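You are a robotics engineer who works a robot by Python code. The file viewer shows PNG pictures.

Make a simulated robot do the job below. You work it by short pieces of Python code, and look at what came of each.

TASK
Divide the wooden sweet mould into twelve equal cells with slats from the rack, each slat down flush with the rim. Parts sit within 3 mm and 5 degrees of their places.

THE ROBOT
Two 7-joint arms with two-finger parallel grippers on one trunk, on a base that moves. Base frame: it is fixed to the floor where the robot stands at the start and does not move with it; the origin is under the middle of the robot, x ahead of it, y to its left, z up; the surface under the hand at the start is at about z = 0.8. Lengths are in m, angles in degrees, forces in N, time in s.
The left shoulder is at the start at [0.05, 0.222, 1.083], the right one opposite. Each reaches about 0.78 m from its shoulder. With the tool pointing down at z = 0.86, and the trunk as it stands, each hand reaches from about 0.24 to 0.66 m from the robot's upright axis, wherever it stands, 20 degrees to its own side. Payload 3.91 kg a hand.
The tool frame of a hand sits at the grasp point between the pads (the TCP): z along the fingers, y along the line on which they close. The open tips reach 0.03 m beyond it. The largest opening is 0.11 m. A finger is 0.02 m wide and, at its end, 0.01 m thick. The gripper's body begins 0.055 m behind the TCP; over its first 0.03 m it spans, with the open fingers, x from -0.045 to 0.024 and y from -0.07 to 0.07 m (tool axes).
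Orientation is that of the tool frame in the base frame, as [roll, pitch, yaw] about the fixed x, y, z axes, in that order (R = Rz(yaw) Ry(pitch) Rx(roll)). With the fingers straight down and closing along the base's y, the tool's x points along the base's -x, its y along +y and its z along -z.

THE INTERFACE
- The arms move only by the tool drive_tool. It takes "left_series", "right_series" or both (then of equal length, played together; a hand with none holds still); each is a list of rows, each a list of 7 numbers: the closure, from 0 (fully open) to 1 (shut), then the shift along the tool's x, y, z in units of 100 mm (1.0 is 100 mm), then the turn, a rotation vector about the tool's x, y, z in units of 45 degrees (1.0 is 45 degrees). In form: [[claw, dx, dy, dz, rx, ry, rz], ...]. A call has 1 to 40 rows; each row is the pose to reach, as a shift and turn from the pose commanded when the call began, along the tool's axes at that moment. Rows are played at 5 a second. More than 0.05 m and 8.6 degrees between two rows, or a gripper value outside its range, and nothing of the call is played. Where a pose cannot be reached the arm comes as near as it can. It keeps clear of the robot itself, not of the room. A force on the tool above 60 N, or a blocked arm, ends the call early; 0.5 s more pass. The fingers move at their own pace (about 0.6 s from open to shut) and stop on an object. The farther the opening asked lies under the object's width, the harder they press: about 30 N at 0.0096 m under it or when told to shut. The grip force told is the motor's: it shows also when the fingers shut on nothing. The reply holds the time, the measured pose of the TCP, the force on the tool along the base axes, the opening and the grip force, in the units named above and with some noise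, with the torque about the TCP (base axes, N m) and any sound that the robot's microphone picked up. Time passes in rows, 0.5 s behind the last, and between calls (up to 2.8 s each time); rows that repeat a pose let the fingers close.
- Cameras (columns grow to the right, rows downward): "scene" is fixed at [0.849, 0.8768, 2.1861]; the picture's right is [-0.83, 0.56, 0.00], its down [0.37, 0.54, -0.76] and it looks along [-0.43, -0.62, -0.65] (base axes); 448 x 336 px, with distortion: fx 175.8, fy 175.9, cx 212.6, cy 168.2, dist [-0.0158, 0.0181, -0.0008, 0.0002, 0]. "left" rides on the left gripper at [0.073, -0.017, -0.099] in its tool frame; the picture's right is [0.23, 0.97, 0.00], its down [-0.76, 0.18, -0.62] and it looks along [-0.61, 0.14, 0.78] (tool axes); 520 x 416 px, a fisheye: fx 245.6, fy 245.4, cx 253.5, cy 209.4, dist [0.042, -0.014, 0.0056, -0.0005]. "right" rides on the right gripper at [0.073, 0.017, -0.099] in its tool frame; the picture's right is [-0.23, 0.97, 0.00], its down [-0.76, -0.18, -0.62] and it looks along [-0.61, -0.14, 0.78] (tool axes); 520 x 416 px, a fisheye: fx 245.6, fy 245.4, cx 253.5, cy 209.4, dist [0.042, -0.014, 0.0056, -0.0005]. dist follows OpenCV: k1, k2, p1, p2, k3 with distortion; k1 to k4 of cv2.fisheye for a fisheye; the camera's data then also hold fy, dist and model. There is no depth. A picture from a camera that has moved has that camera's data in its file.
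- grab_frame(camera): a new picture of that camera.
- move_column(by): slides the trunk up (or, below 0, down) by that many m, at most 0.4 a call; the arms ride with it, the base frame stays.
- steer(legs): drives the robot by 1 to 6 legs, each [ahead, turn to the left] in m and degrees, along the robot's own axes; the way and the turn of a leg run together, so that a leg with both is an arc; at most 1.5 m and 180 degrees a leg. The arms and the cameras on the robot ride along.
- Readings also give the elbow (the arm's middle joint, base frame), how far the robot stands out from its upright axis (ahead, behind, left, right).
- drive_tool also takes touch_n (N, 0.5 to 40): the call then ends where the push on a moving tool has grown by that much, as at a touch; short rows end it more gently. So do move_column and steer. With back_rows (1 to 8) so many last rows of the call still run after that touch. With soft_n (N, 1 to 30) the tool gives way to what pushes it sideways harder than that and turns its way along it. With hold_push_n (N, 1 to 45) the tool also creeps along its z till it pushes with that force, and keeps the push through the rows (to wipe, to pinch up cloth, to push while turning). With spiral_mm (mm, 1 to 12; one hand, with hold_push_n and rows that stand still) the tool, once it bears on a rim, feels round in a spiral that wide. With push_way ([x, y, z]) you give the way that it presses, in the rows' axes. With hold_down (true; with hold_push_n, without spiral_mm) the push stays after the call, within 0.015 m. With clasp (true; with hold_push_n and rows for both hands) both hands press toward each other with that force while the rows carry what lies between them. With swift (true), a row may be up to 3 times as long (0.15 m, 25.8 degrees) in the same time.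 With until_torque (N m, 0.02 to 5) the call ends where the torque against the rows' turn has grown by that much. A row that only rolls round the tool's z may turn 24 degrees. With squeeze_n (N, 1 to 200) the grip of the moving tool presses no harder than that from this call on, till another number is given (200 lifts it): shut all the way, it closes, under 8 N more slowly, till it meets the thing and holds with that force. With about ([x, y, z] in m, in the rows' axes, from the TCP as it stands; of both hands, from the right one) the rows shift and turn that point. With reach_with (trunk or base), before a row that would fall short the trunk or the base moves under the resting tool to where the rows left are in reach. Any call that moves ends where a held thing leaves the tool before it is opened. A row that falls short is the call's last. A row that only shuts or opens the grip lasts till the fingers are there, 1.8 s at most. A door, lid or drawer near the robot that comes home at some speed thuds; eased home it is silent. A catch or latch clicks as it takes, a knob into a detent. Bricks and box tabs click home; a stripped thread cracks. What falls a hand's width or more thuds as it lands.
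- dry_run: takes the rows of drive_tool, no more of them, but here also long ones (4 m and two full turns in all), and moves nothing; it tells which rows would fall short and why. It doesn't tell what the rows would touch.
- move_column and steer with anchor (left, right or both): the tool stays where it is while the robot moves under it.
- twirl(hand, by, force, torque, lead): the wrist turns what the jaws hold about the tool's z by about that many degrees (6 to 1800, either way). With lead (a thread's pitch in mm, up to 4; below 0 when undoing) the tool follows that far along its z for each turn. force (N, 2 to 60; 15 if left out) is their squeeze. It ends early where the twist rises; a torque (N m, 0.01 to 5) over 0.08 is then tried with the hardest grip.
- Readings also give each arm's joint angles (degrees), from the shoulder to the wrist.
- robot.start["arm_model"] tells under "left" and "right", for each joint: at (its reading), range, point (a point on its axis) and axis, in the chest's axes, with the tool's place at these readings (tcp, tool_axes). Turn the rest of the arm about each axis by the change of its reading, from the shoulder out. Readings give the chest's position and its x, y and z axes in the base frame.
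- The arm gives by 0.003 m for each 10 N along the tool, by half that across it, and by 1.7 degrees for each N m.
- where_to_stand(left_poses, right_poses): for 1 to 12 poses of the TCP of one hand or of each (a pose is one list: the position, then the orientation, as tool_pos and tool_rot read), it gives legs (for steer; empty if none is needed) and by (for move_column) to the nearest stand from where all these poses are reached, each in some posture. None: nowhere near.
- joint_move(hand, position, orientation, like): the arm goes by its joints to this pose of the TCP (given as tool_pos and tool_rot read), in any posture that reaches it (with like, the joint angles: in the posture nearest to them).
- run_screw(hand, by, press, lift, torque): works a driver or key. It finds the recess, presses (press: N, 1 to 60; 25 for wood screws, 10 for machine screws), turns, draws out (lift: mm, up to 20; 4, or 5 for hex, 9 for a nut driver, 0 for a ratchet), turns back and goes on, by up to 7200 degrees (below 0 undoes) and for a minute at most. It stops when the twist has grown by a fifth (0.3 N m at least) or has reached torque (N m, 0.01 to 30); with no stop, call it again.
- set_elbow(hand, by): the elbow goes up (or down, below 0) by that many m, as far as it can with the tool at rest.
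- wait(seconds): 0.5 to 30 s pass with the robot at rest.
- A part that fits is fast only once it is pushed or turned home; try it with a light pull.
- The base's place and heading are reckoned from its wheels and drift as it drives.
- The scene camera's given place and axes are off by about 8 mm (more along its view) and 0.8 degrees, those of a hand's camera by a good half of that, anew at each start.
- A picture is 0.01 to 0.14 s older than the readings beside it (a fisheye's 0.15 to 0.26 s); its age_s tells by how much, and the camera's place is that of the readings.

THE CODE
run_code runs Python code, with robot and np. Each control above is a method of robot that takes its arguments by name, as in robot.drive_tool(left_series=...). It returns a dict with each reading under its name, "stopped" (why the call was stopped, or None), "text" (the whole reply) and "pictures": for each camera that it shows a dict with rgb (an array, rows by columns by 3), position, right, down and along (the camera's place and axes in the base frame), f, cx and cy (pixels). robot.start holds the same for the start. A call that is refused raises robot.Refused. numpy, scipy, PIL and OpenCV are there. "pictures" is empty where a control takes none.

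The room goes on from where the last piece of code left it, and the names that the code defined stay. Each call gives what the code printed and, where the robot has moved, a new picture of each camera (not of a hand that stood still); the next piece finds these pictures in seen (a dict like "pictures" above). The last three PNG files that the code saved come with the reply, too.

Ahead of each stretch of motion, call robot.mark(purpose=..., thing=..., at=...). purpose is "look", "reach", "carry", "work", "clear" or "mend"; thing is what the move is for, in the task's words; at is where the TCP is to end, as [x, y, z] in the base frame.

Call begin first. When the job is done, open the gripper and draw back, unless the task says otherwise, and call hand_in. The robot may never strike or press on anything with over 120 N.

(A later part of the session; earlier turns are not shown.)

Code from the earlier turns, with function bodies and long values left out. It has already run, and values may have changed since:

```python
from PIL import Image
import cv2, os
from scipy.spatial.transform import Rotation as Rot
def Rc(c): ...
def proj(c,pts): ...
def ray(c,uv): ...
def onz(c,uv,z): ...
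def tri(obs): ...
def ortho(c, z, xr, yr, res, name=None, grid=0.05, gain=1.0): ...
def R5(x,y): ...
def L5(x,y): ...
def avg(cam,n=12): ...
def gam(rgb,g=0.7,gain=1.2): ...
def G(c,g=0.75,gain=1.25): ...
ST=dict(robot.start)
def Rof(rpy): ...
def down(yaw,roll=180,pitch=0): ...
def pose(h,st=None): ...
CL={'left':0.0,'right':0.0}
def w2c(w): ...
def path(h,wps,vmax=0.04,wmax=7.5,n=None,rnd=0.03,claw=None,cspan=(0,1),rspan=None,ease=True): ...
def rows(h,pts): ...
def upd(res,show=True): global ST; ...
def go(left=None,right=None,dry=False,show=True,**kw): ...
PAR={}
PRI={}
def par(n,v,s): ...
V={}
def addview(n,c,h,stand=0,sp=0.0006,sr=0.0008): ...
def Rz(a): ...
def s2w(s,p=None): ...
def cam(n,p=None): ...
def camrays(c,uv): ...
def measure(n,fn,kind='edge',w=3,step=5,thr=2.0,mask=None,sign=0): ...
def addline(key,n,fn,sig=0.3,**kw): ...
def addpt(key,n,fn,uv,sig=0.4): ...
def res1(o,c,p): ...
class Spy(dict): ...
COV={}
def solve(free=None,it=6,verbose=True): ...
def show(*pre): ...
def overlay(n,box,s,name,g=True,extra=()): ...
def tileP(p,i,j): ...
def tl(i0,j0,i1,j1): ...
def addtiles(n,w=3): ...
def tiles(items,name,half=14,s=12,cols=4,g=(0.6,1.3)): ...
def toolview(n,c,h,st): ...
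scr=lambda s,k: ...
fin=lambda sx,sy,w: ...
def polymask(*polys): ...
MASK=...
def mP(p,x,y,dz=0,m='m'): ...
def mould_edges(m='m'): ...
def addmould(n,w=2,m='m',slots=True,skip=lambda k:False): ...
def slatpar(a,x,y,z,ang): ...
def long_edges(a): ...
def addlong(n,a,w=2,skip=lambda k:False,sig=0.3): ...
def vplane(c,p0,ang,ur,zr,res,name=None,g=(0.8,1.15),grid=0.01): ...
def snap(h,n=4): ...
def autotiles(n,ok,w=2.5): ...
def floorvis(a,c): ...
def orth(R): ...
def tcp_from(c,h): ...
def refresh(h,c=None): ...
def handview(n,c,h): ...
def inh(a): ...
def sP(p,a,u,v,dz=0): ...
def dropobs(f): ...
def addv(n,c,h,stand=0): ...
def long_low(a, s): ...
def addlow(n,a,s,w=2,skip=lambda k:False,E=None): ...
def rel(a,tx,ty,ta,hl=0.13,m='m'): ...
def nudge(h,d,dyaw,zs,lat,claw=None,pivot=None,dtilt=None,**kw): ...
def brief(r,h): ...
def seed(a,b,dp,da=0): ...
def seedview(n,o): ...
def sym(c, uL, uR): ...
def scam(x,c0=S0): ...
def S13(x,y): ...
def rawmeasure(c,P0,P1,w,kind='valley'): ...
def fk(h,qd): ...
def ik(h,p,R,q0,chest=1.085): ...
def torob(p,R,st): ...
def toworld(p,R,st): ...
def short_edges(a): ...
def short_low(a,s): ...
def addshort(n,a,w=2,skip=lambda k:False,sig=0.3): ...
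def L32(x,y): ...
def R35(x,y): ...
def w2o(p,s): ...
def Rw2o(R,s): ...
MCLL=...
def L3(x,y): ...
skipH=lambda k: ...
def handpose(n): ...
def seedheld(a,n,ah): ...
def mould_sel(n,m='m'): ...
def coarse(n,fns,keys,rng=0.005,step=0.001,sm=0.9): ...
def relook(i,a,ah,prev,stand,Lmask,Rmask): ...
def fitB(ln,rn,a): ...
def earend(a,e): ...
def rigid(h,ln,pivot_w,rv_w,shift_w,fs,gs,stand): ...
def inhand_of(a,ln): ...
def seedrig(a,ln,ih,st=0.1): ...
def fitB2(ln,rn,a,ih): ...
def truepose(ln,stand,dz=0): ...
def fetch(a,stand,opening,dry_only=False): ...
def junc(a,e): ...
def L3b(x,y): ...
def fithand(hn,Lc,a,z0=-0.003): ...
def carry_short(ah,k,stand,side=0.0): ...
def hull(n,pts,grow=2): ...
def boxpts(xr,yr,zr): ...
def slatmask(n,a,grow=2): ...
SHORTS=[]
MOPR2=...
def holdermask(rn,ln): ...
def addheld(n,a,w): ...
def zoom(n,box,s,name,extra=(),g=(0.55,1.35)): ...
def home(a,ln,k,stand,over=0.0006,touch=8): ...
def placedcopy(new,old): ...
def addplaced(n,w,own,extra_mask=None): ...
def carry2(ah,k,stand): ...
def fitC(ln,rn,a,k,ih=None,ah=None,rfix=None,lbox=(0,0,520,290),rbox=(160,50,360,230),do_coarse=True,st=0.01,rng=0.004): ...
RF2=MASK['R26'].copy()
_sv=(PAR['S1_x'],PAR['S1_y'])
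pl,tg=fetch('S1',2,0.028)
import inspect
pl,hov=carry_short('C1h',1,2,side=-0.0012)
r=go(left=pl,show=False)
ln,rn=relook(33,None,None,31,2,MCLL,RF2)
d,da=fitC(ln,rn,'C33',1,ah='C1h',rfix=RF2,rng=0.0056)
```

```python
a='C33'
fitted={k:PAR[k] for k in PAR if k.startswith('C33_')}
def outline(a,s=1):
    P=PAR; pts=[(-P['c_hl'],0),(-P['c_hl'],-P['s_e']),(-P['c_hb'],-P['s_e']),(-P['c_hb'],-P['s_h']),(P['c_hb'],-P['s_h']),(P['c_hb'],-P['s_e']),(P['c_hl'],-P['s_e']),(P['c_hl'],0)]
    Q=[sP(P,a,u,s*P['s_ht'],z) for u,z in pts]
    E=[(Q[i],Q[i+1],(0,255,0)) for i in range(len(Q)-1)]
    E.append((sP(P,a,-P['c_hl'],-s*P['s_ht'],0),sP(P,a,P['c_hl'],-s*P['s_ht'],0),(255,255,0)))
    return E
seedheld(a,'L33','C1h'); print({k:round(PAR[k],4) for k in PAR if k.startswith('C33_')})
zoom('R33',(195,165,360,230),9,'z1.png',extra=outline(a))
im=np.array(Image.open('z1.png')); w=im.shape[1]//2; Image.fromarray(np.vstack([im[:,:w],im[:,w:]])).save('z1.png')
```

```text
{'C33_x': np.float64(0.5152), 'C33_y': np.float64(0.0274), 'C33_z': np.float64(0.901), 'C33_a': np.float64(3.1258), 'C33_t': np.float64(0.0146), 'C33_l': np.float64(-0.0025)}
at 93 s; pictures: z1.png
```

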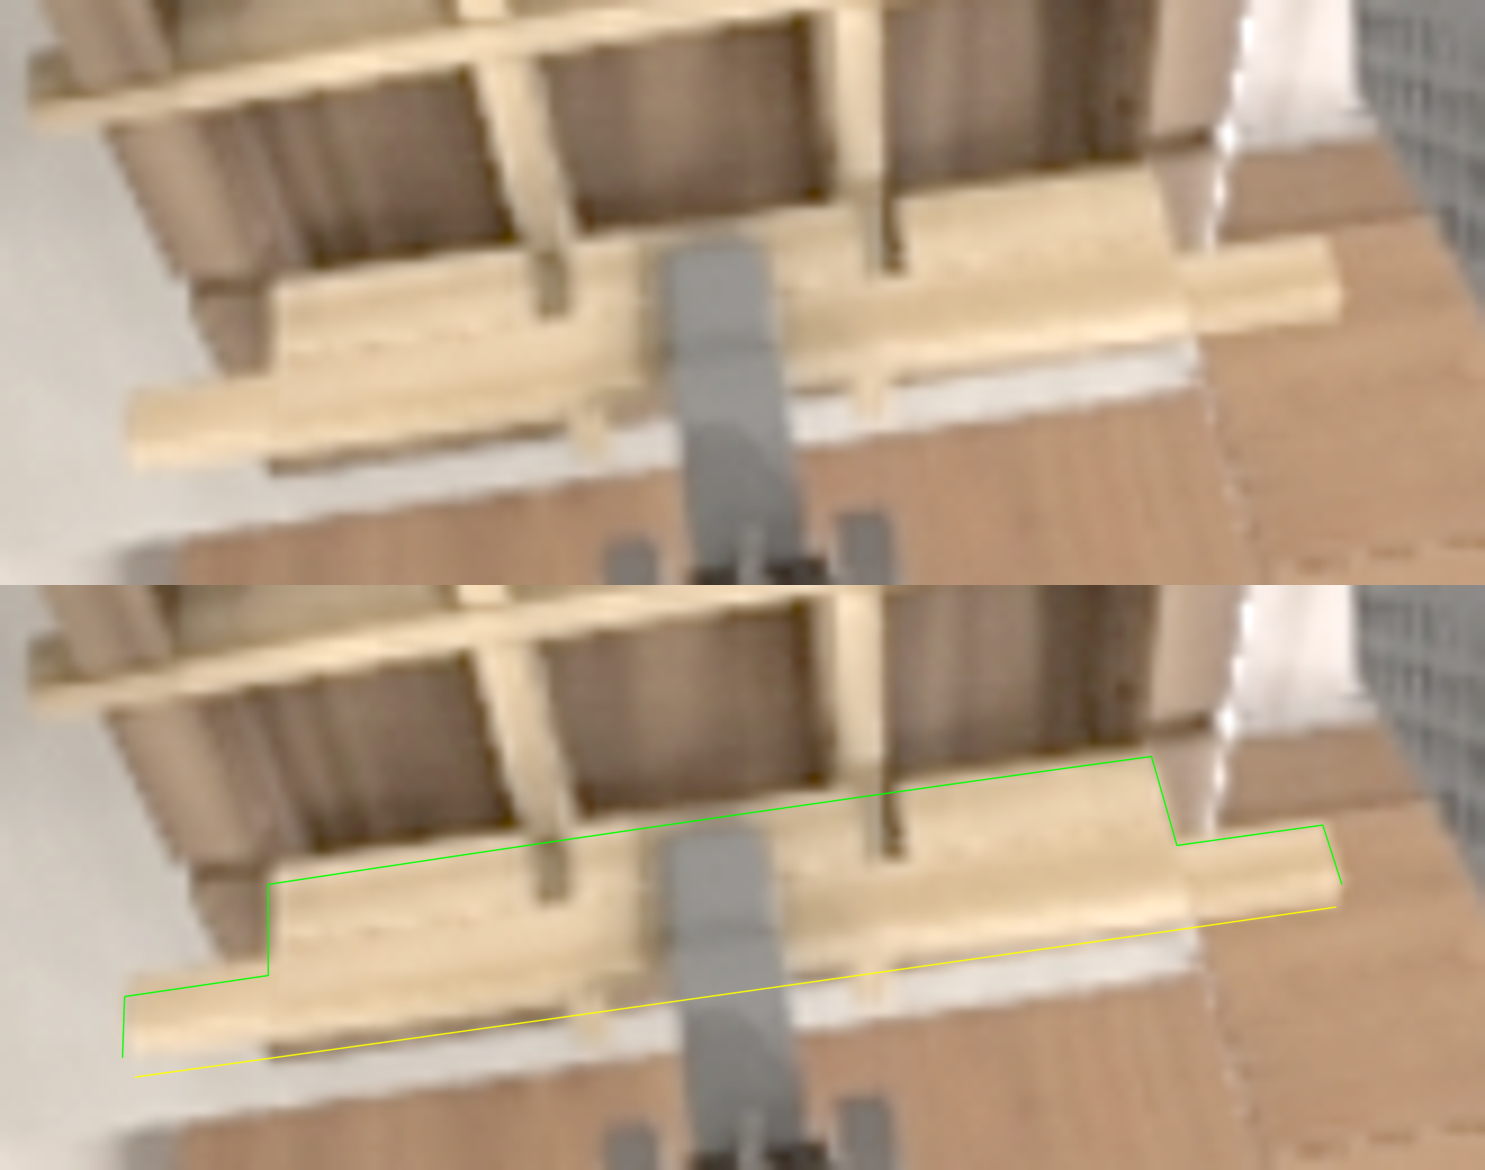

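```python
ln,rn='L33','R33'
def refit(a,ln,rn,k,ws=(1.5,1.2,1.0)):
    MASK[ln]=MCLL; MASK[rn]=MOPR2|holdermask(rn,ln)
    for s_ in SHORTS: MASK[rn]=MASK[rn]|hull(rn,[sP(PAR,s_,*b) for b in boxpts((-.12,.12),(-.004,.004),(0,-.001))],0)
    for w in ws:
        addheld(ln,a,w); lo=PAR[a+'_z']-PAR['m_z']
        addshort(rn,a,min(w,1.5),skip=lambda k:k[0]=='side' and (k[1]==1 or k[2] in (1,2)))
        addlow(rn,a,1,min(w,1.5),E=short_low,skip=lambda k:k[0]=='nv' or (k[0] in('ear','bend') and lo<0.02) or (k[0]=='bend' and lo<0.035))
        solve(verbose=False,it=3)
    show(a+'_','m_x','m_y','m_a',ln+'_',rn+'_'); overlay(ln,(0,0,520,290),2.4,'l.png');overlay(rn,(160,50,360,230),6,'r.png')
    R_=Rz(-PAR['m_a']);o=mP(PAR,0,k*PAR['m_py'])
    print('   near lower corner',np.round(1000*R_@(sP(PAR,a,PAR['c_hb'],0,-PAR['s_h'])-o),1),'far lower corner',np.round(1000*R_@(sP(PAR,a,-PAR['c_hb'],0,-PAR['s_h'])-o),1),'wall',round(PAR['m_ix']*1000,1))
    print('   in hand',[np.round(x,4) for x in inhand_of(a,ln)])
    return rel(a,0,k*PAR['m_py'],0,0.1)
dropobs(lambda key:key[0]==rn and key[1][0]==a)
seedheld(a,'L33','C1h'); PAR['C33_t']=0.028; PAR['C33_z']-=0.002; PRI['C33_t']=(0.02,0.01)
d,da=refit(a,ln,rn,1); print(d,da)
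```

```text
m_x=0.5137(0.0003), m_y=-0.0356(0.0003), m_a=-0.0191(0.0009), L33_px=0.0021(0.0005), L33_rx=-0.0048(0.0010), L33_py=0.0012(0.0005), L33_ry=0.0014(0.0009), L33_pz=-0.0007(0.0003), L33_rz=0.0017(0.0009), R33_px=-0.0004(0.0006), R33_rx=-0.0003(0.0016), R33_py=-0.0006(0.0005), R33_ry=0.0024(0.0014), R33_pz=0.0002(0.0005), R33_rz=0.0011(0.0012), C33_x=0.5147(0.0003), C33_y=0.0281(0.0003), C33_z=0.8974(0.0004), C33_a=3.1249(0.0018), C33_t=0.0264(0.0025), C33_l=0.0008(0.0037)
   near lower corner [-91.    1.6   5.6] far lower corner [88.7  2.   0.8] wall 90.0
   in hand [array([-0.0003,  0.0003,  0.0078]), array([ 1.0003, -0.    , -0.0115])]
C33 offset mm [-0.19  1.77 39.44] yaw deg 0.14 (0.24 mm at end) tilt deg 1.51
[ 0.00015992 -0.00177803 -0.03944109] -0.0024156159927848364
at 93 s; pictures: l.png, r.png
```

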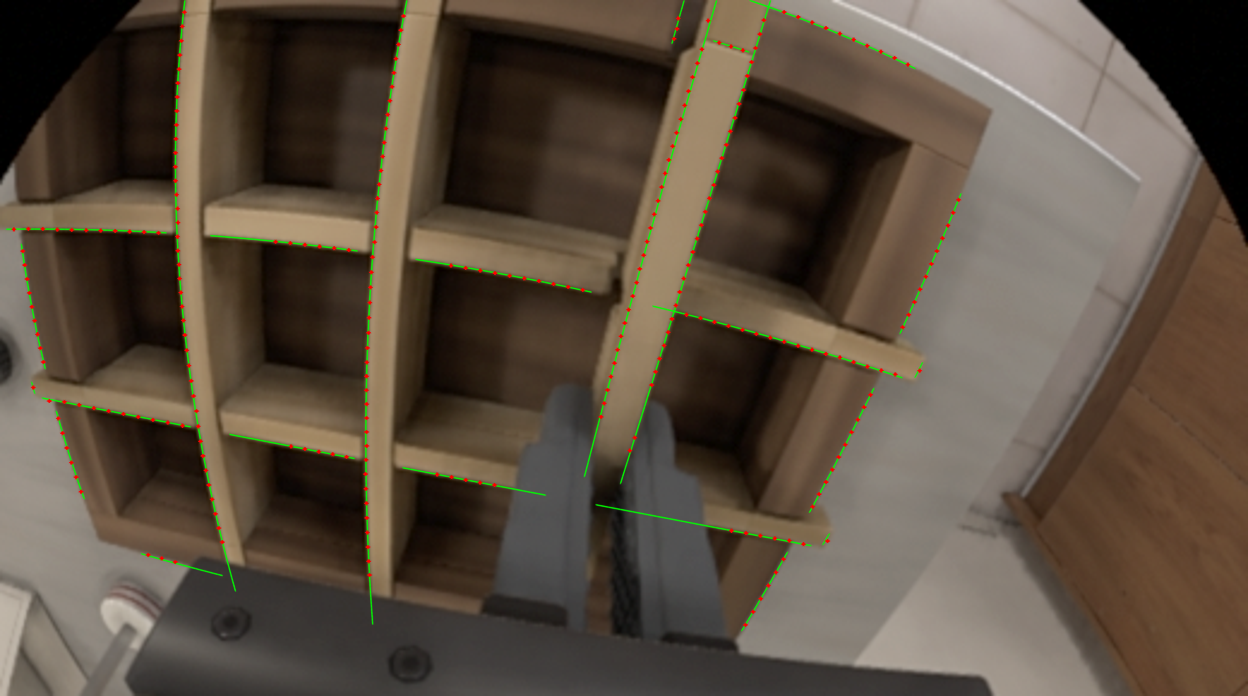

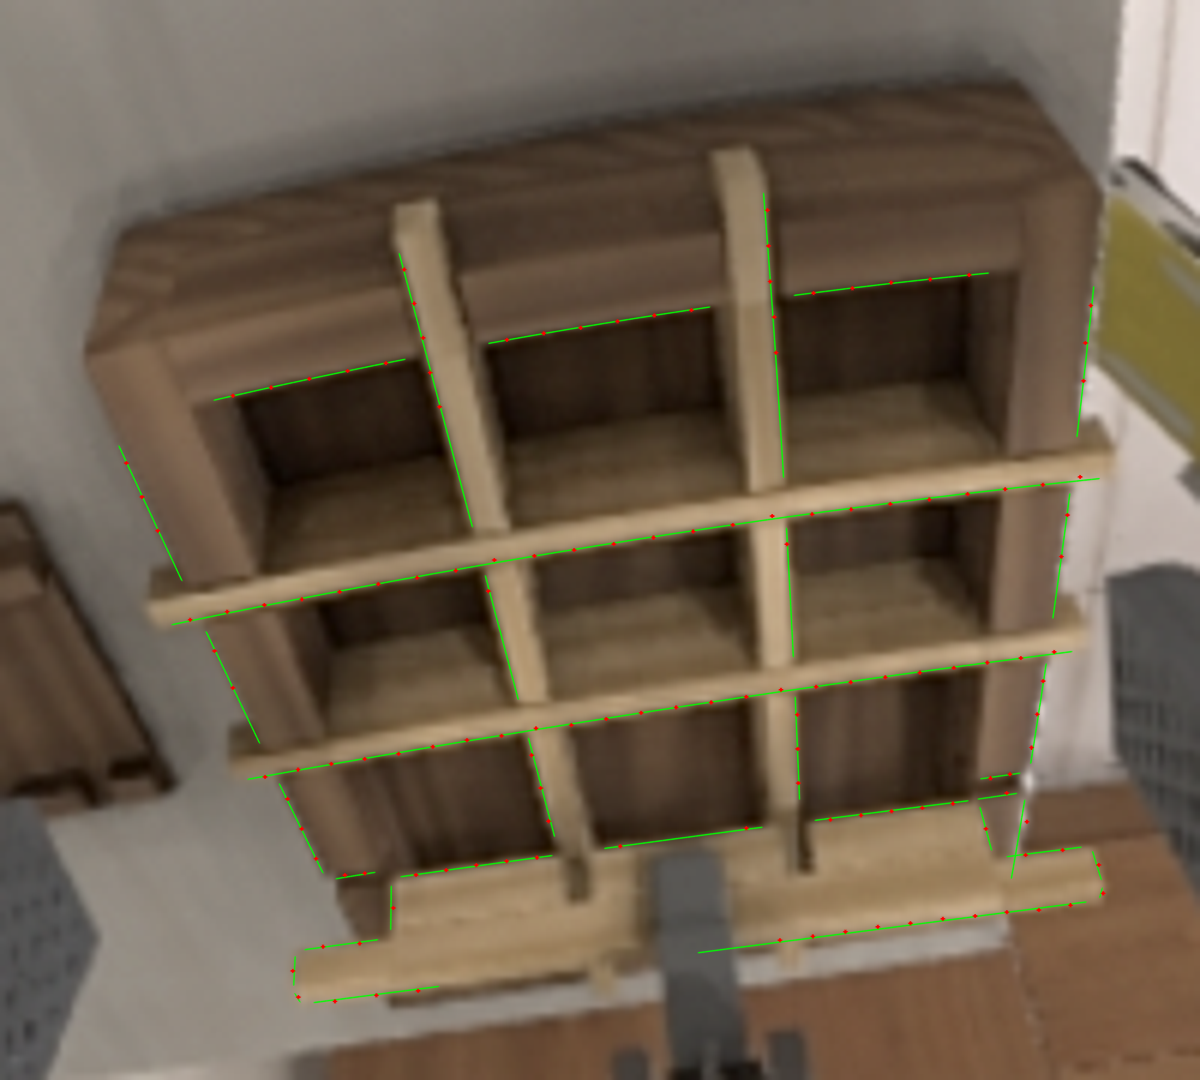

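```python
A_=s2w(2)[0].T
dd=A_@np.array([0.0,d[1],0])
refresh('left'); p0=pose('left')[0]; print(p0,dd)
robot.mark(purpose='carry',thing='third short slat',at=[float(x) for x in p0+dd+[0,0,-0.0394]])
r=nudge('left',dd,da,[0.0004,0.0002,-0.0015,-0.0045,-0.0085,-0.0125,-0.016,-0.018],[0.7,1,1,1,1,1,1,1],touch_n=5,show=False); brief(r,'left')
ih=inhand_of('C33','L33'); ln,rn=relook(34,None,None,33,2,MCLL,RF2)
d,da=fitC(ln,rn,'C34',1,ih=ih,rfix=RF2,st=0.02); print(d,da)
```

```text
[0.51831934 0.02920054 0.90552896] [ 8.72383677e-06 -1.77800446e-03  0.00000000e+00]
{'tool_pos': [0.5208, 0.0302, 0.887], 'tool_rot': [-179.6, -1.2, 179.3], 'wrist_force': [-0.3, -2.0, 0.5], 'wrist_torque': [-0.02, 0.06, 0.21], 'width': 0.0073, 'gripper_force': 29.6} stopped: None []
coarse L34 {'L34_px': np.float64(-0.0026), 'L34_py': np.float64(-0.0019), 'L34_pz': np.float64(0.0009)} 4.27
m_x=0.5137(0.0003), m_y=-0.0356(0.0003), m_a=-0.0191(0.0009), L34_px=-0.0005(0.0004), L34_rx=-0.0041(0.0010), L34_py=0.0001(0.0004), L34_ry=0.0005(0.0009), L34_pz=-0.0002(0.0003), L34_rz=0.0007(0.0009), C34_x=0.5136(0.0003), C34_y=0.0269(0.0003), C34_z=0.8816(0.0004), C34_a=3.1214(0.0019), C34_t=0.0274(0.0026), C34_l=-0.0020(0.0037)
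   near lower corner [-92.1   0.6 -10.2] far lower corner [ 87.6   0.4 -15.1] wall 90.0
   in hand [array([-0.0005,  0.0001,  0.0068]), array([ 1.0003e+00, -4.0000e-04, -8.5000e-03])]
C34 offset mm [-1.23  0.53 23.61] yaw deg -0.06 (-0.11 mm at end) tilt deg 1.57
[ 0.00121885 -0.00055309 -0.02361382] 0.0010710211016125015
at 95 s; pictures: scene, left, l.png, r.png
```

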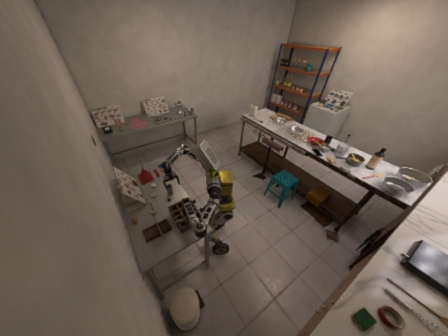

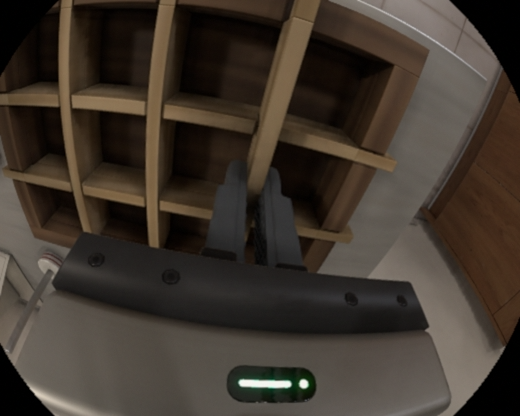

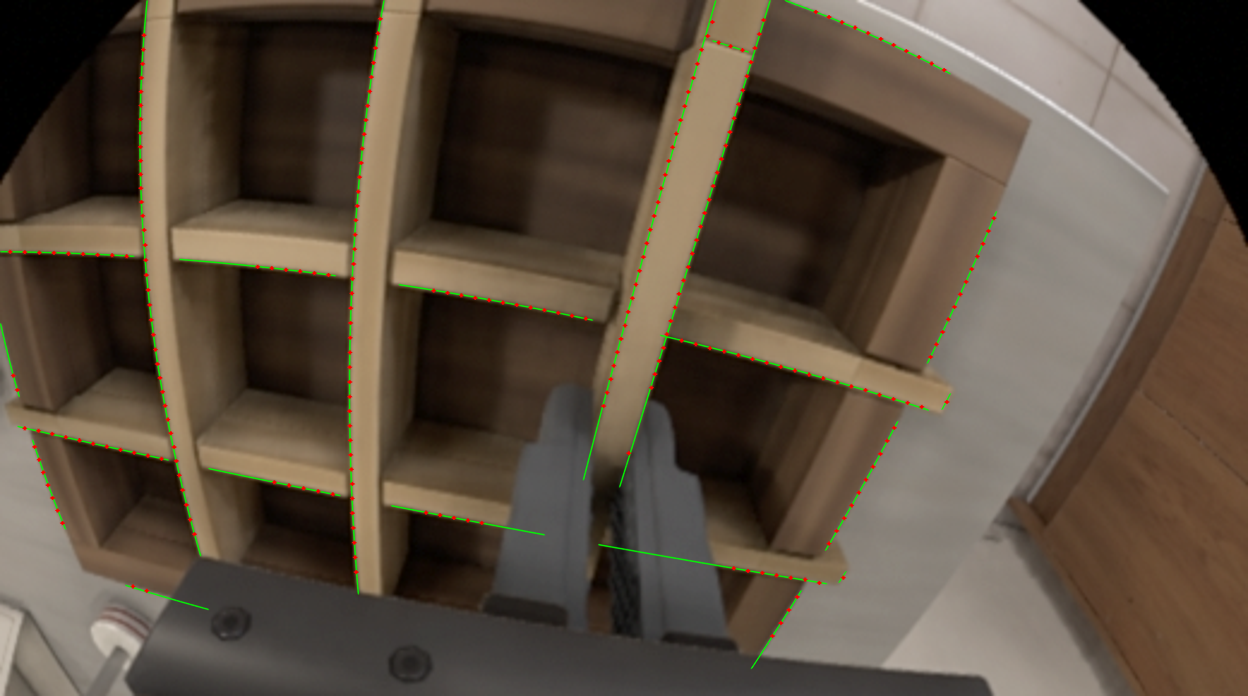

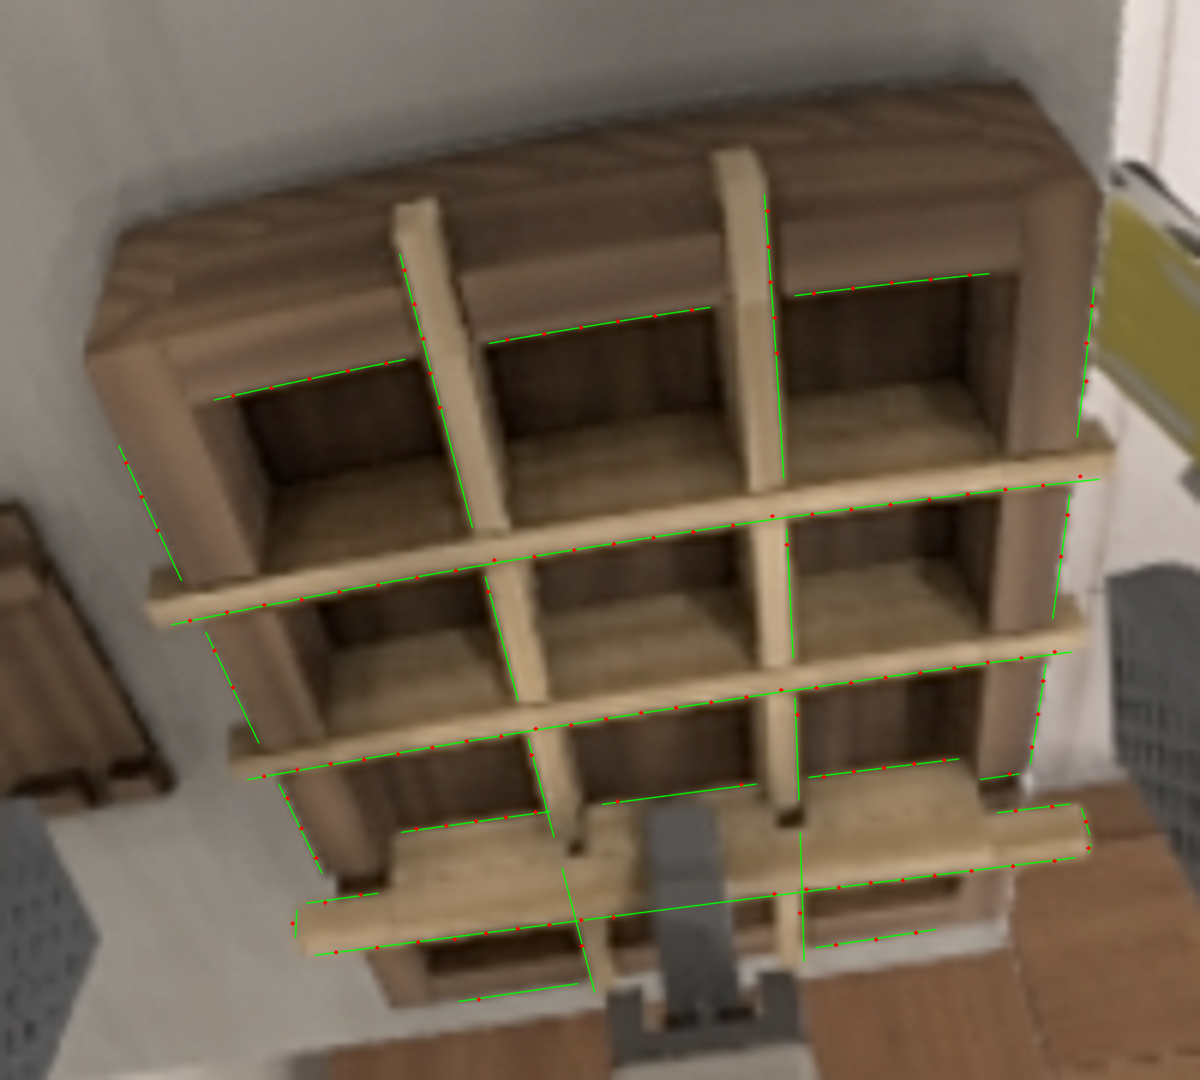

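```python
pl=home('C34','L34',1,2,over=0.0003)
pl2=[]
for i,(c,p,q) in enumerate(pl):
    f=min(1,(i+1)/2)
    dz=[-0.0005,-0.0009,-0.0003][i] if i<3 else 0
    pl2.append((c,p+np.array([0,-0.0004*f,dz]),Rot.from_rotvec([0,0,np.radians(0.15)*f])*q))
for c,p,q in pl2: print(np.round((p-pose('left')[0])*1000,2),np.round(q.as_euler('xyz',degrees=True),2))
robot.mark(purpose='carry',thing='third short slat',at=[float(x) for x in pl2[-2][1]])
r=go(left=pl2,touch_n=8,show=False); brief(r,'left')
ih=inhand_of('C34','L34'); ln,rn=relook(35,None,None,34,2,MCLL,RF2)
d,da=fitC(ln,rn,'C35',1,ih=ih,rfix=RF2,st=0.02); print(d,da)
```

```text
shift 0.0024243258779839097 offset 0.02361381651337091
[ 1.21 -0.22 -0.5 ] [-179.51   -1.31  179.18]
[ 2.72 -0.44 -1.2 ] [-179.51   -1.31  179.25]
[ 2.61 -0.44 -2.3 ] [-179.51   -1.15  179.25]
[ 2.31 -0.43 -4.5 ] [-179.51   -0.76  179.25]
[ 1.84 -0.43 -7.5 ] [-179.51   -0.28  179.25]
[  1.45  -0.42 -11.  ] [-1.7951e+02  1.1000e-01  1.7925e+02]
[  1.24  -0.42 -14.5 ] [-179.51    0.27  179.25]
[  1.24  -0.42 -20.11] [-179.51    0.27  179.25]
[  1.24  -0.42 -22.81] [-179.51    0.27  179.25]
[  1.24  -0.42 -24.61] [-179.51    0.27  179.25]
[  1.24  -0.42 -25.81] [-179.51    0.27  179.25]
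{'tool_pos': [0.5211, 0.0284, 0.865], 'tool_rot': [-179.9, 0.4, 179.1], 'wrist_force': [0.3, -0.5, 1.8], 'wrist_torque': [-0.02, 0.06, 0.03], 'width': 0.0073, 'gripper_force': 29.7} stopped: stopped in row 11 (left hand): the force on the tool changed by as much as was asked; the commanded pose now lies on the row's line, as far along as the tool got []
coarse L35 {'L35_px': np.float64(0.0002), 'L35_py': np.float64(-0.0012), 'L35_pz': np.float64(-0.0012)} 4.17
m_x=0.5137(0.0003), m_y=-0.0356(0.0003), m_a=-0.0192(0.0009), L35_px=-0.0004(0.0004), L35_rx=-0.0012(0.0010), L35_py=-0.0003(0.0004), L35_ry=0.0004(0.0009), L35_pz=-0.0017(0.0003), L35_rz=0.0003(0.0008), C35_x=0.5152(0.0003), C35_y=0.0261(0.0003), C35_z=0.8590(0.0004), C35_a=3.1200(0.0019), C35_t=0.0027(0.0031), C35_l=0.0032(0.0037)
   near lower corner [-89.6   0.1 -35. ] far lower corner [ 90.   -0.3 -35.4] wall 90.0
   in hand [array([-0.0006, -0.    ,  0.0061]), array([ 0.9999,  0.0017, -0.0107])]
C35 offset mm [ 0.29 -0.19  1.01] yaw deg -0.14 (-0.25 mm at end) tilt deg 0.16
[-0.00028959  0.00019434 -0.00100897] 0.0024574322743422528
at 98 s; pictures: scene, left, l.png, r.png
```

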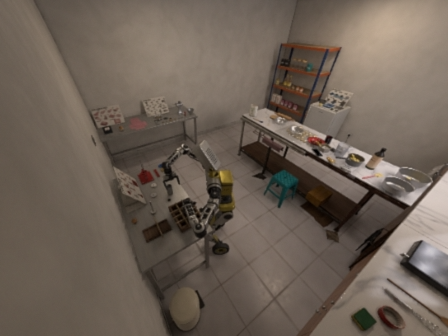

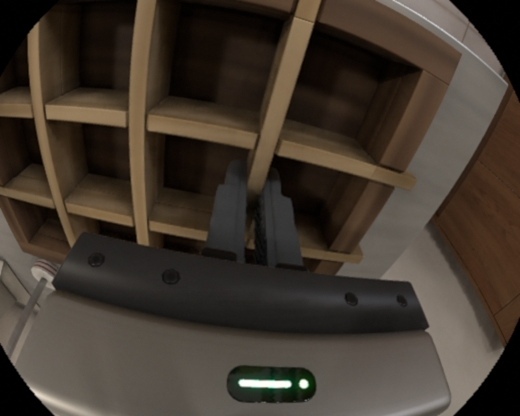

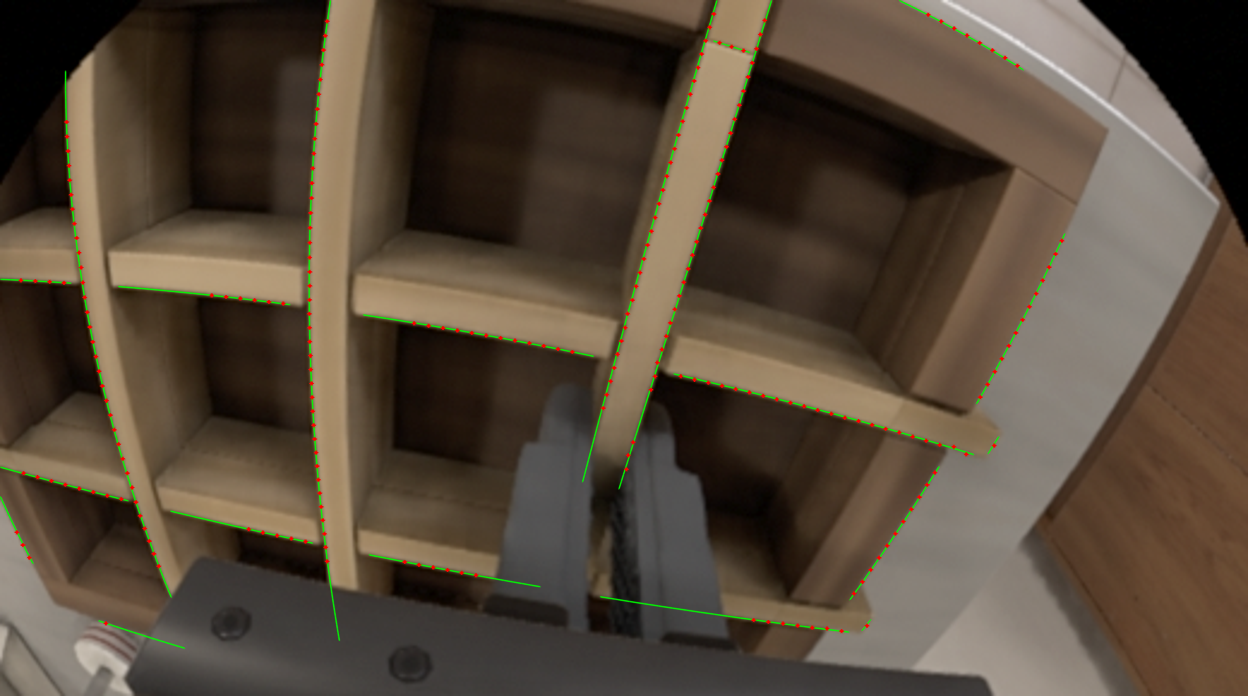

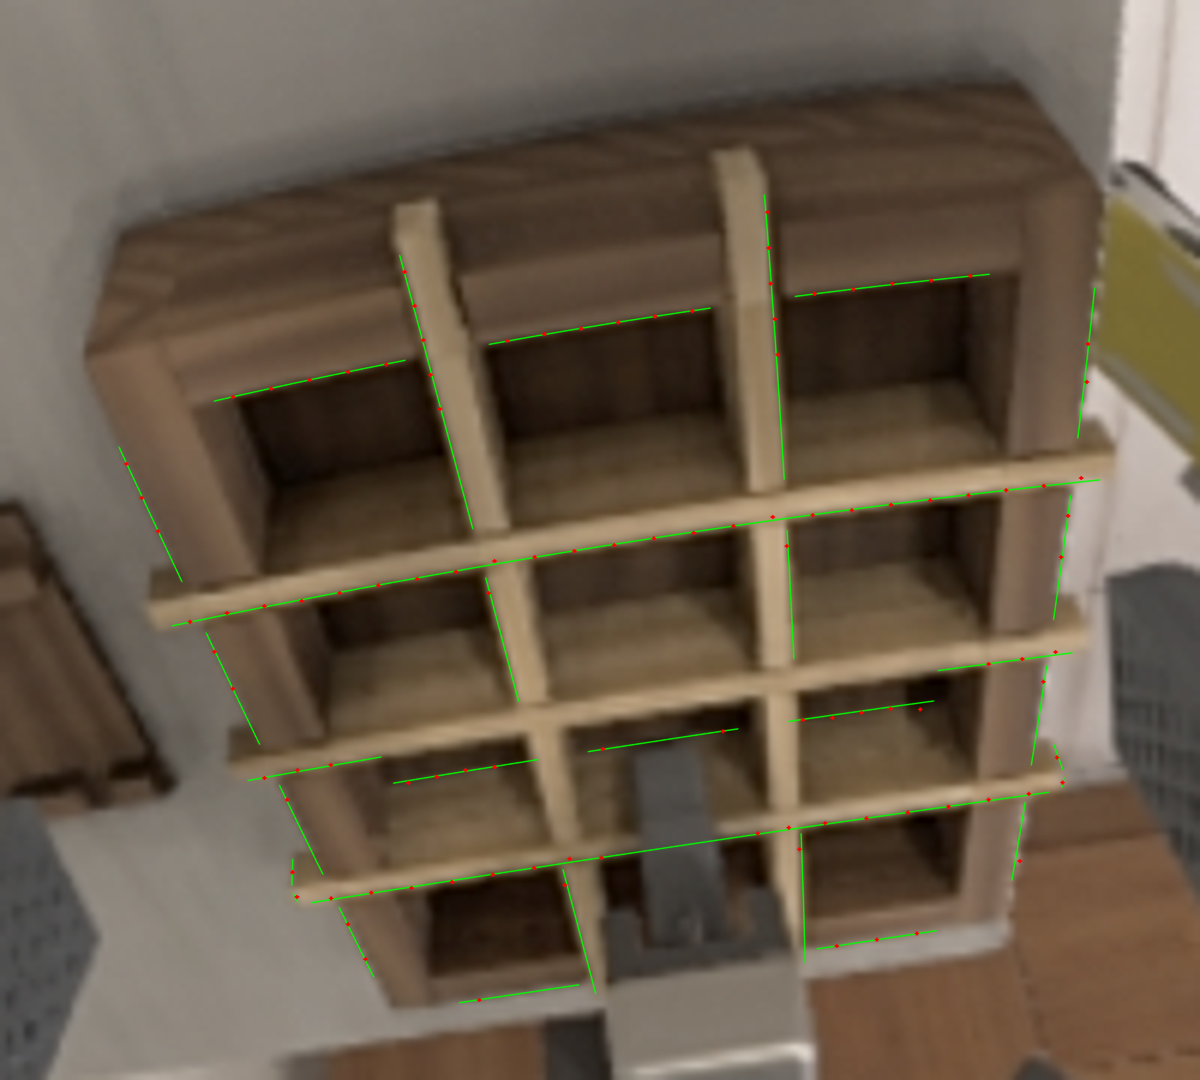

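```python
p,q=refresh('left')
c1=w2c(0.028)
pre=[(c1,p,q)]
old=CL['left']; CL['left']=c1
tail=path('left',[(p+[0,0,0.075],None),(p+[0.01,0.05,0.19],None)],vmax=0.035,rnd=0.02,claw=0.0,cspan=(0.55,1))
CL['left']=old
pl=pre+tail
for c,pp,qq in pl: print(round(c,2),np.round((pp-p)*1000,1))
rr=go(left=pl,dry=True)
```

```text
0.75 [0. 0. 0.]
0.75 [0.  0.  8.4]
0.75 [ 0.   0.  33.5]
0.75 [ 0.2  0.9 66.7]
0.75 [ 2.  10.1 98.2]
0.62 [  4.7  23.4 128.8]
0.41 [  7.3  36.7 159.4]
0.21 [  9.3  46.7 182.4]
0.0 [ 10.  50. 190.]
every row is in reach
at 98 s; pictures: scene
```

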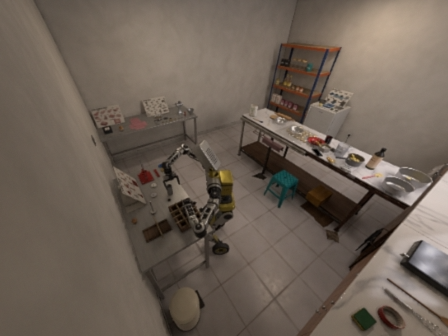

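```python
robot.mark(purpose='clear',thing='third short slat',at=[float(x) for x in pl[-1][1]])
r=go(left=pl,show=False); brief(r,'left')
ln,rn=relook(36,None,None,35,2,MCLL,RF2)
Image.fromarray(gam(cam(ln)['rgb'],0.8,1.15)).resize((1300,1040),Image.BICUBIC).save('l.png')
Image.fromarray(gam(cam(rn)['rgb'],0.8,1.15)).resize((1300,1040),Image.BICUBIC).save('r.png')
print(r['text'])
```

```text
{'tool_pos': [0.5305, 0.0781, 1.054], 'tool_rot': [-179.8, 0.8, 179.1], 'wrist_force': [0.6, 0.4, -0.4], 'wrist_torque': [0.01, -0.02, -0.03], 'width': 0.1101, 'gripper_force': 0.1} stopped: None []
time: 100.3
left_tool_pos: [0.5305, 0.0781, 1.054]
left_tool_rot: [-179.8, 0.8, 179.1]
left_wrist_force: [0.6, 0.4, -0.4]
left_wrist_torque: [0.01, -0.02, -0.03]
left_width: 0.1101
left_gripper_force: 0.1
left_joint angles: [113.7, 74.6, -77.9, 133.4, -60.8, 109.8, -87.2]
left_elbow: [0.529, 0.3457, 1.1374]
right_tool_pos: [0.5284, -0.2259, 1.0591]
right_tool_rot: [179.6, 19.3, -86.8]
right_wrist_force: [-0.4, 0.1, 0.6]
right_wrist_torque: [0.0, 0.02, -0.01]
right_width: 0.1095
right_gripper_force: 0.2
right_joint angles: [118.0, 18.7, -101.3, 84.7, -46.8, 81.3, 120.2]
right_elbow: [0.2847, -0.4364, 1.2229]
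left joints allow a turn about the tool's z of: [80.0, -260.0]
trunk travel left (down, up): [-0.338, 0.144]
robot x, y, heading: [0.1656, -0.0288, -29.3]
stands out: [0.502, 0.293, 0.567, 0.364]
chest position: [0.1643, -0.0263, 1.0944]
chest axes: [[0.8742, -0.4855, 0.0], [0.4855, 0.8742, 0.0], [0.0, 0.0, 1.0]]
stops so far: 1
at 100 s; pictures: scene, left, l.png, r.png
```

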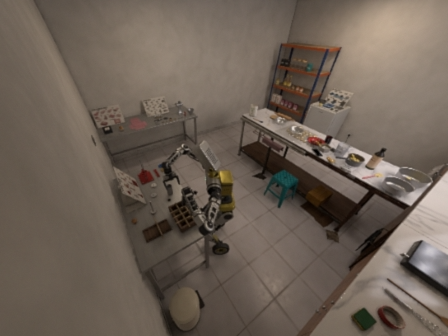

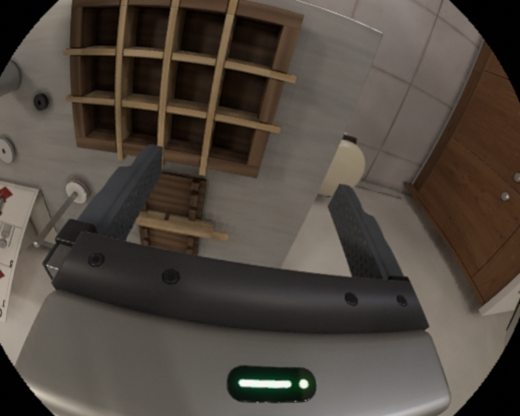

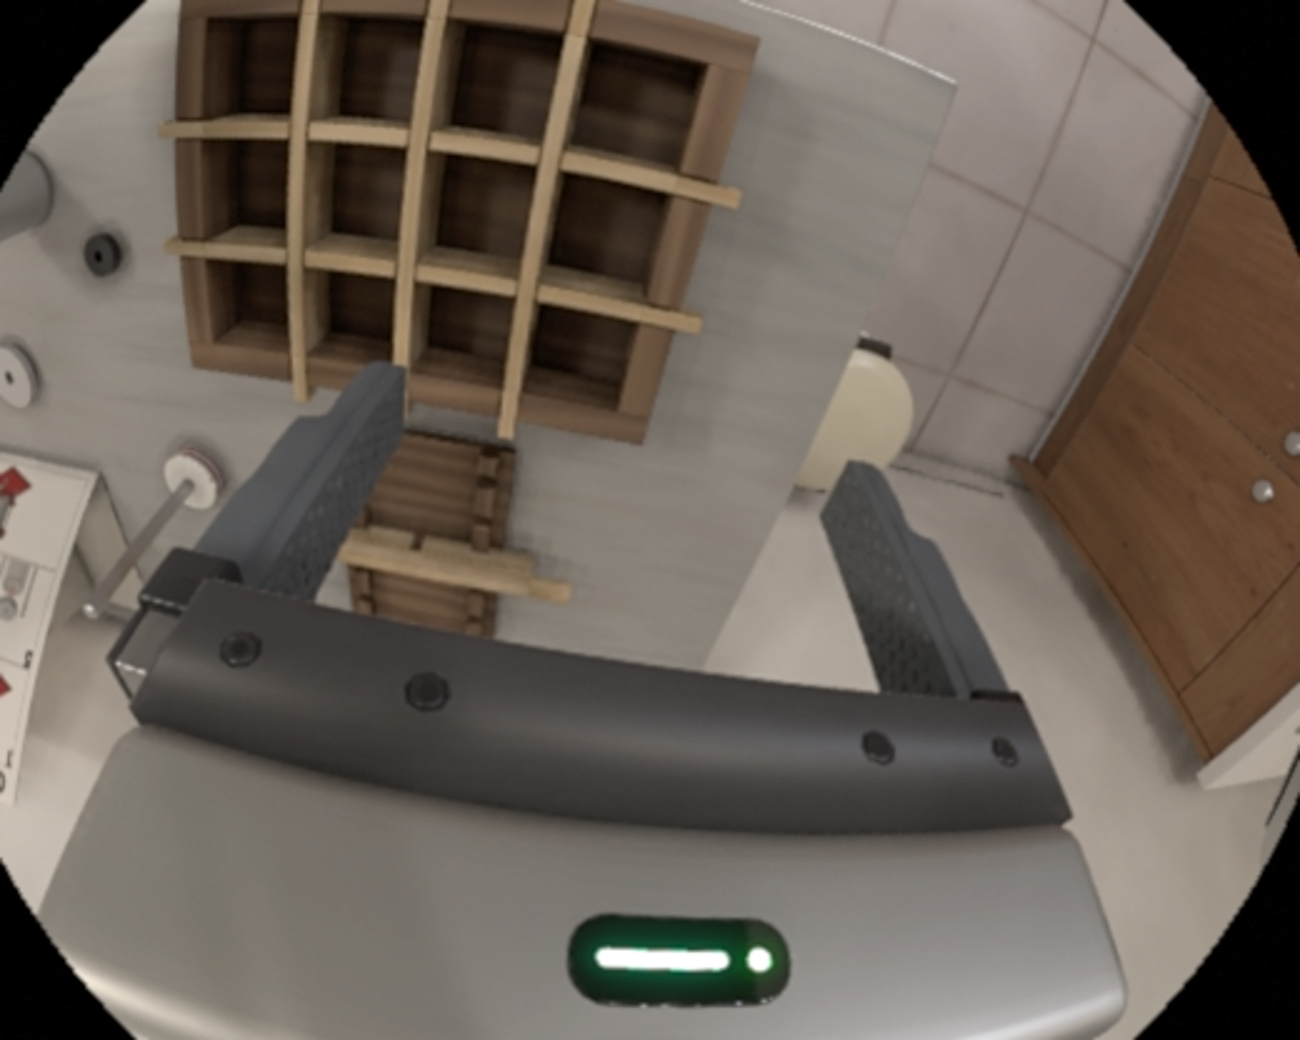

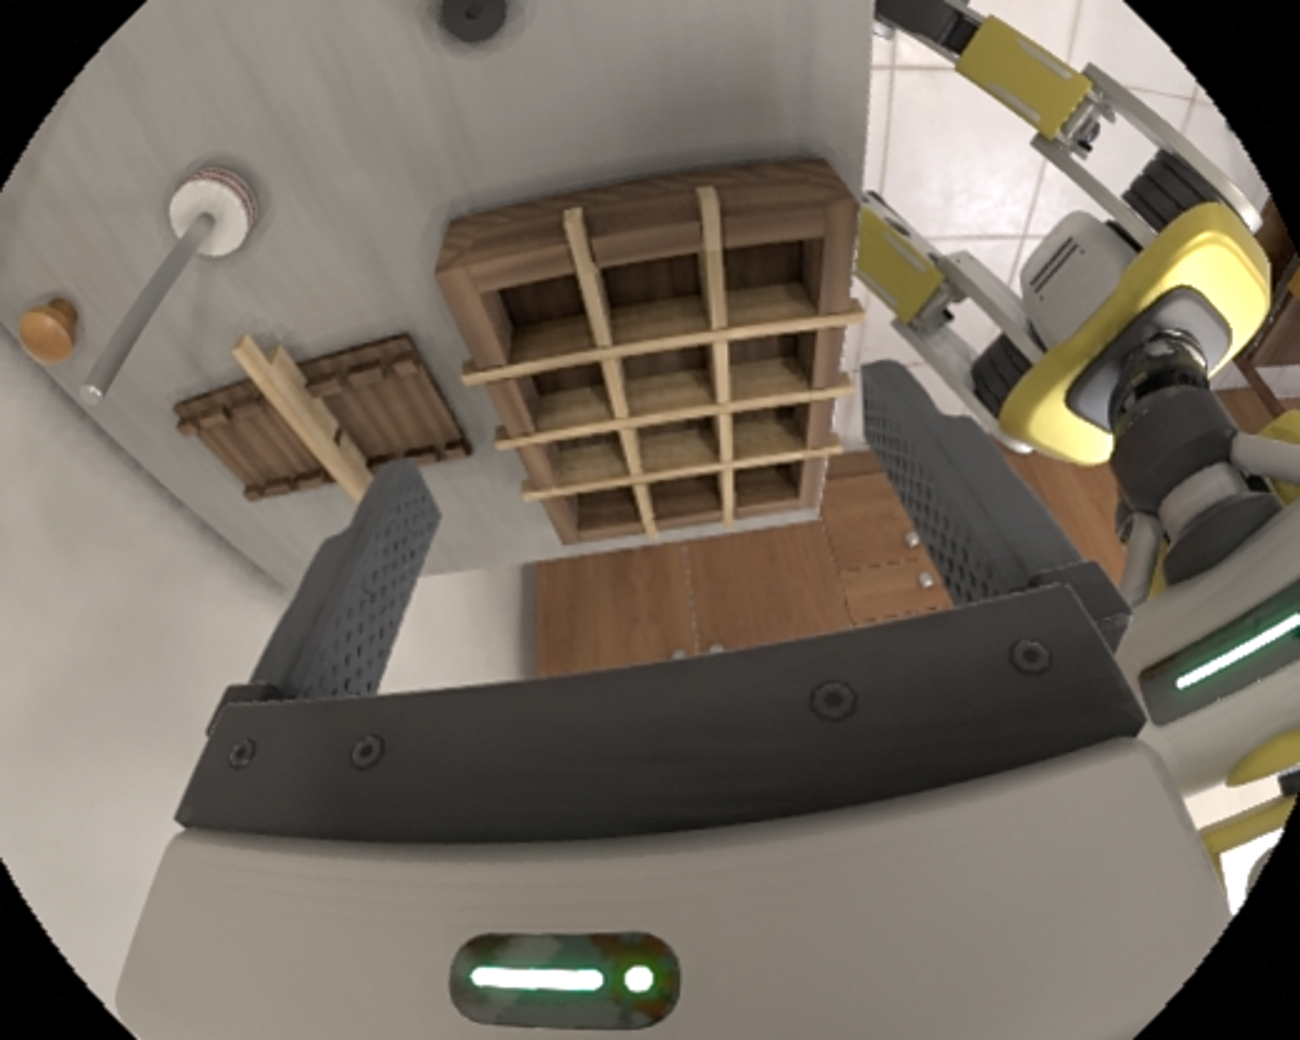

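```python
ln,rn='L36','R36'
def newcopy(new,old):
    for k,s in (('x',0.002),('y',0.002),('z',0.004),('a',0.01),('t',0.02)): par(new+'_'+k,PAR[old+'_'+k],s)
    par(new+'_l',0,0.004)
for n_,o_ in (('fA','Ab'),('fB','Bb'),('fm','Cm'),('f0','C0'),('fp','C35')): newcopy(n_,o_)
LONGS=['fA','fB'];SHORTS=['fm','f0','fp']
mk=np.zeros((416,520),np.uint8)
cv2.fillPoly(mk,[np.array([(40,262),(70,215),(115,162),(150,140),(166,143),(166,175),(130,238),(325,270),(325,200),(340,180),(380,205),(440,290),(520,416),(0,416)])],1)
MASK[ln]=mk.astype(bool); MASK[rn]=MOPR2.copy()
dropobs(lambda key:key[0] in(ln,rn))
fns=mould_sel(ln)+sum([list(long_edges(x).values()) for x in LONGS],[])+sum([list(short_edges(x).values()) for x in SHORTS],[])
coarse(ln,fns,[ln+'_px',ln+'_py',ln+'_pz'],0.005,0.0007)
for w in (2.0,1.5,1.2):
    addplaced(ln,w,True); addplaced(rn,min(w,1.5),True)
    solve(free=lambda k:k.startswith((ln+'_',rn+'_')),verbose=False,it=3)
for w in (1.5,1.2):
    addplaced(ln,w,True); addplaced(rn,w,True)
    solve(free=lambda k:k.startswith((ln+'_',rn+'_','fA_','fB_','fm_','f0_','fp_')),verbose=False,it=4)
rel('fA',-PAR['m_px']/2,0,np.pi/2);rel('fB',PAR['m_px']/2,0,np.pi/2)
for k,a in zip((-1,0,1),SHORTS): rel(a,0,k*PAR['m_py'],0,0.1)
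print({a:round(COV[a+'_z']*1000,2) for a in LONGS+SHORTS})
overlay(ln,(50,0,310,190),4.6,'l.png');overlay(rn,(160,50,360,230),6,'r.png')
zoom(rn,(160,50,360,230),6,'z.png',g=(0.7,1.25))
```

```text
coarse L36 {'L36_px': np.float64(0.0006), 'L36_py': np.float64(-0.0001), 'L36_pz': np.float64(-0.0029)} 4.20
fA offset mm [0.03 0.02 0.96] yaw deg 0.02 (0.04 mm at end) tilt deg -0.02
fB offset mm [0.57 0.11 0.56] yaw deg 0.03 (0.08 mm at end) tilt deg -0.13
fm offset mm [0.12 0.06 0.87] yaw deg -0.17 (-0.30 mm at end) tilt deg 0.13
f0 offset mm [ 0.42 -0.04  1.02] yaw deg -0.12 (-0.22 mm at end) tilt deg 0.06
fp offset mm [ 0.29 -0.18  0.88] yaw deg -0.15 (-0.25 mm at end) tilt deg 0.16
{'fA': np.float64(0.74), 'fB': np.float64(0.79), 'fm': np.float64(0.15), 'f0': np.float64(0.17), 'fp': np.float64(0.21)}
at 100 s; pictures: l.png, r.png, z.png
```

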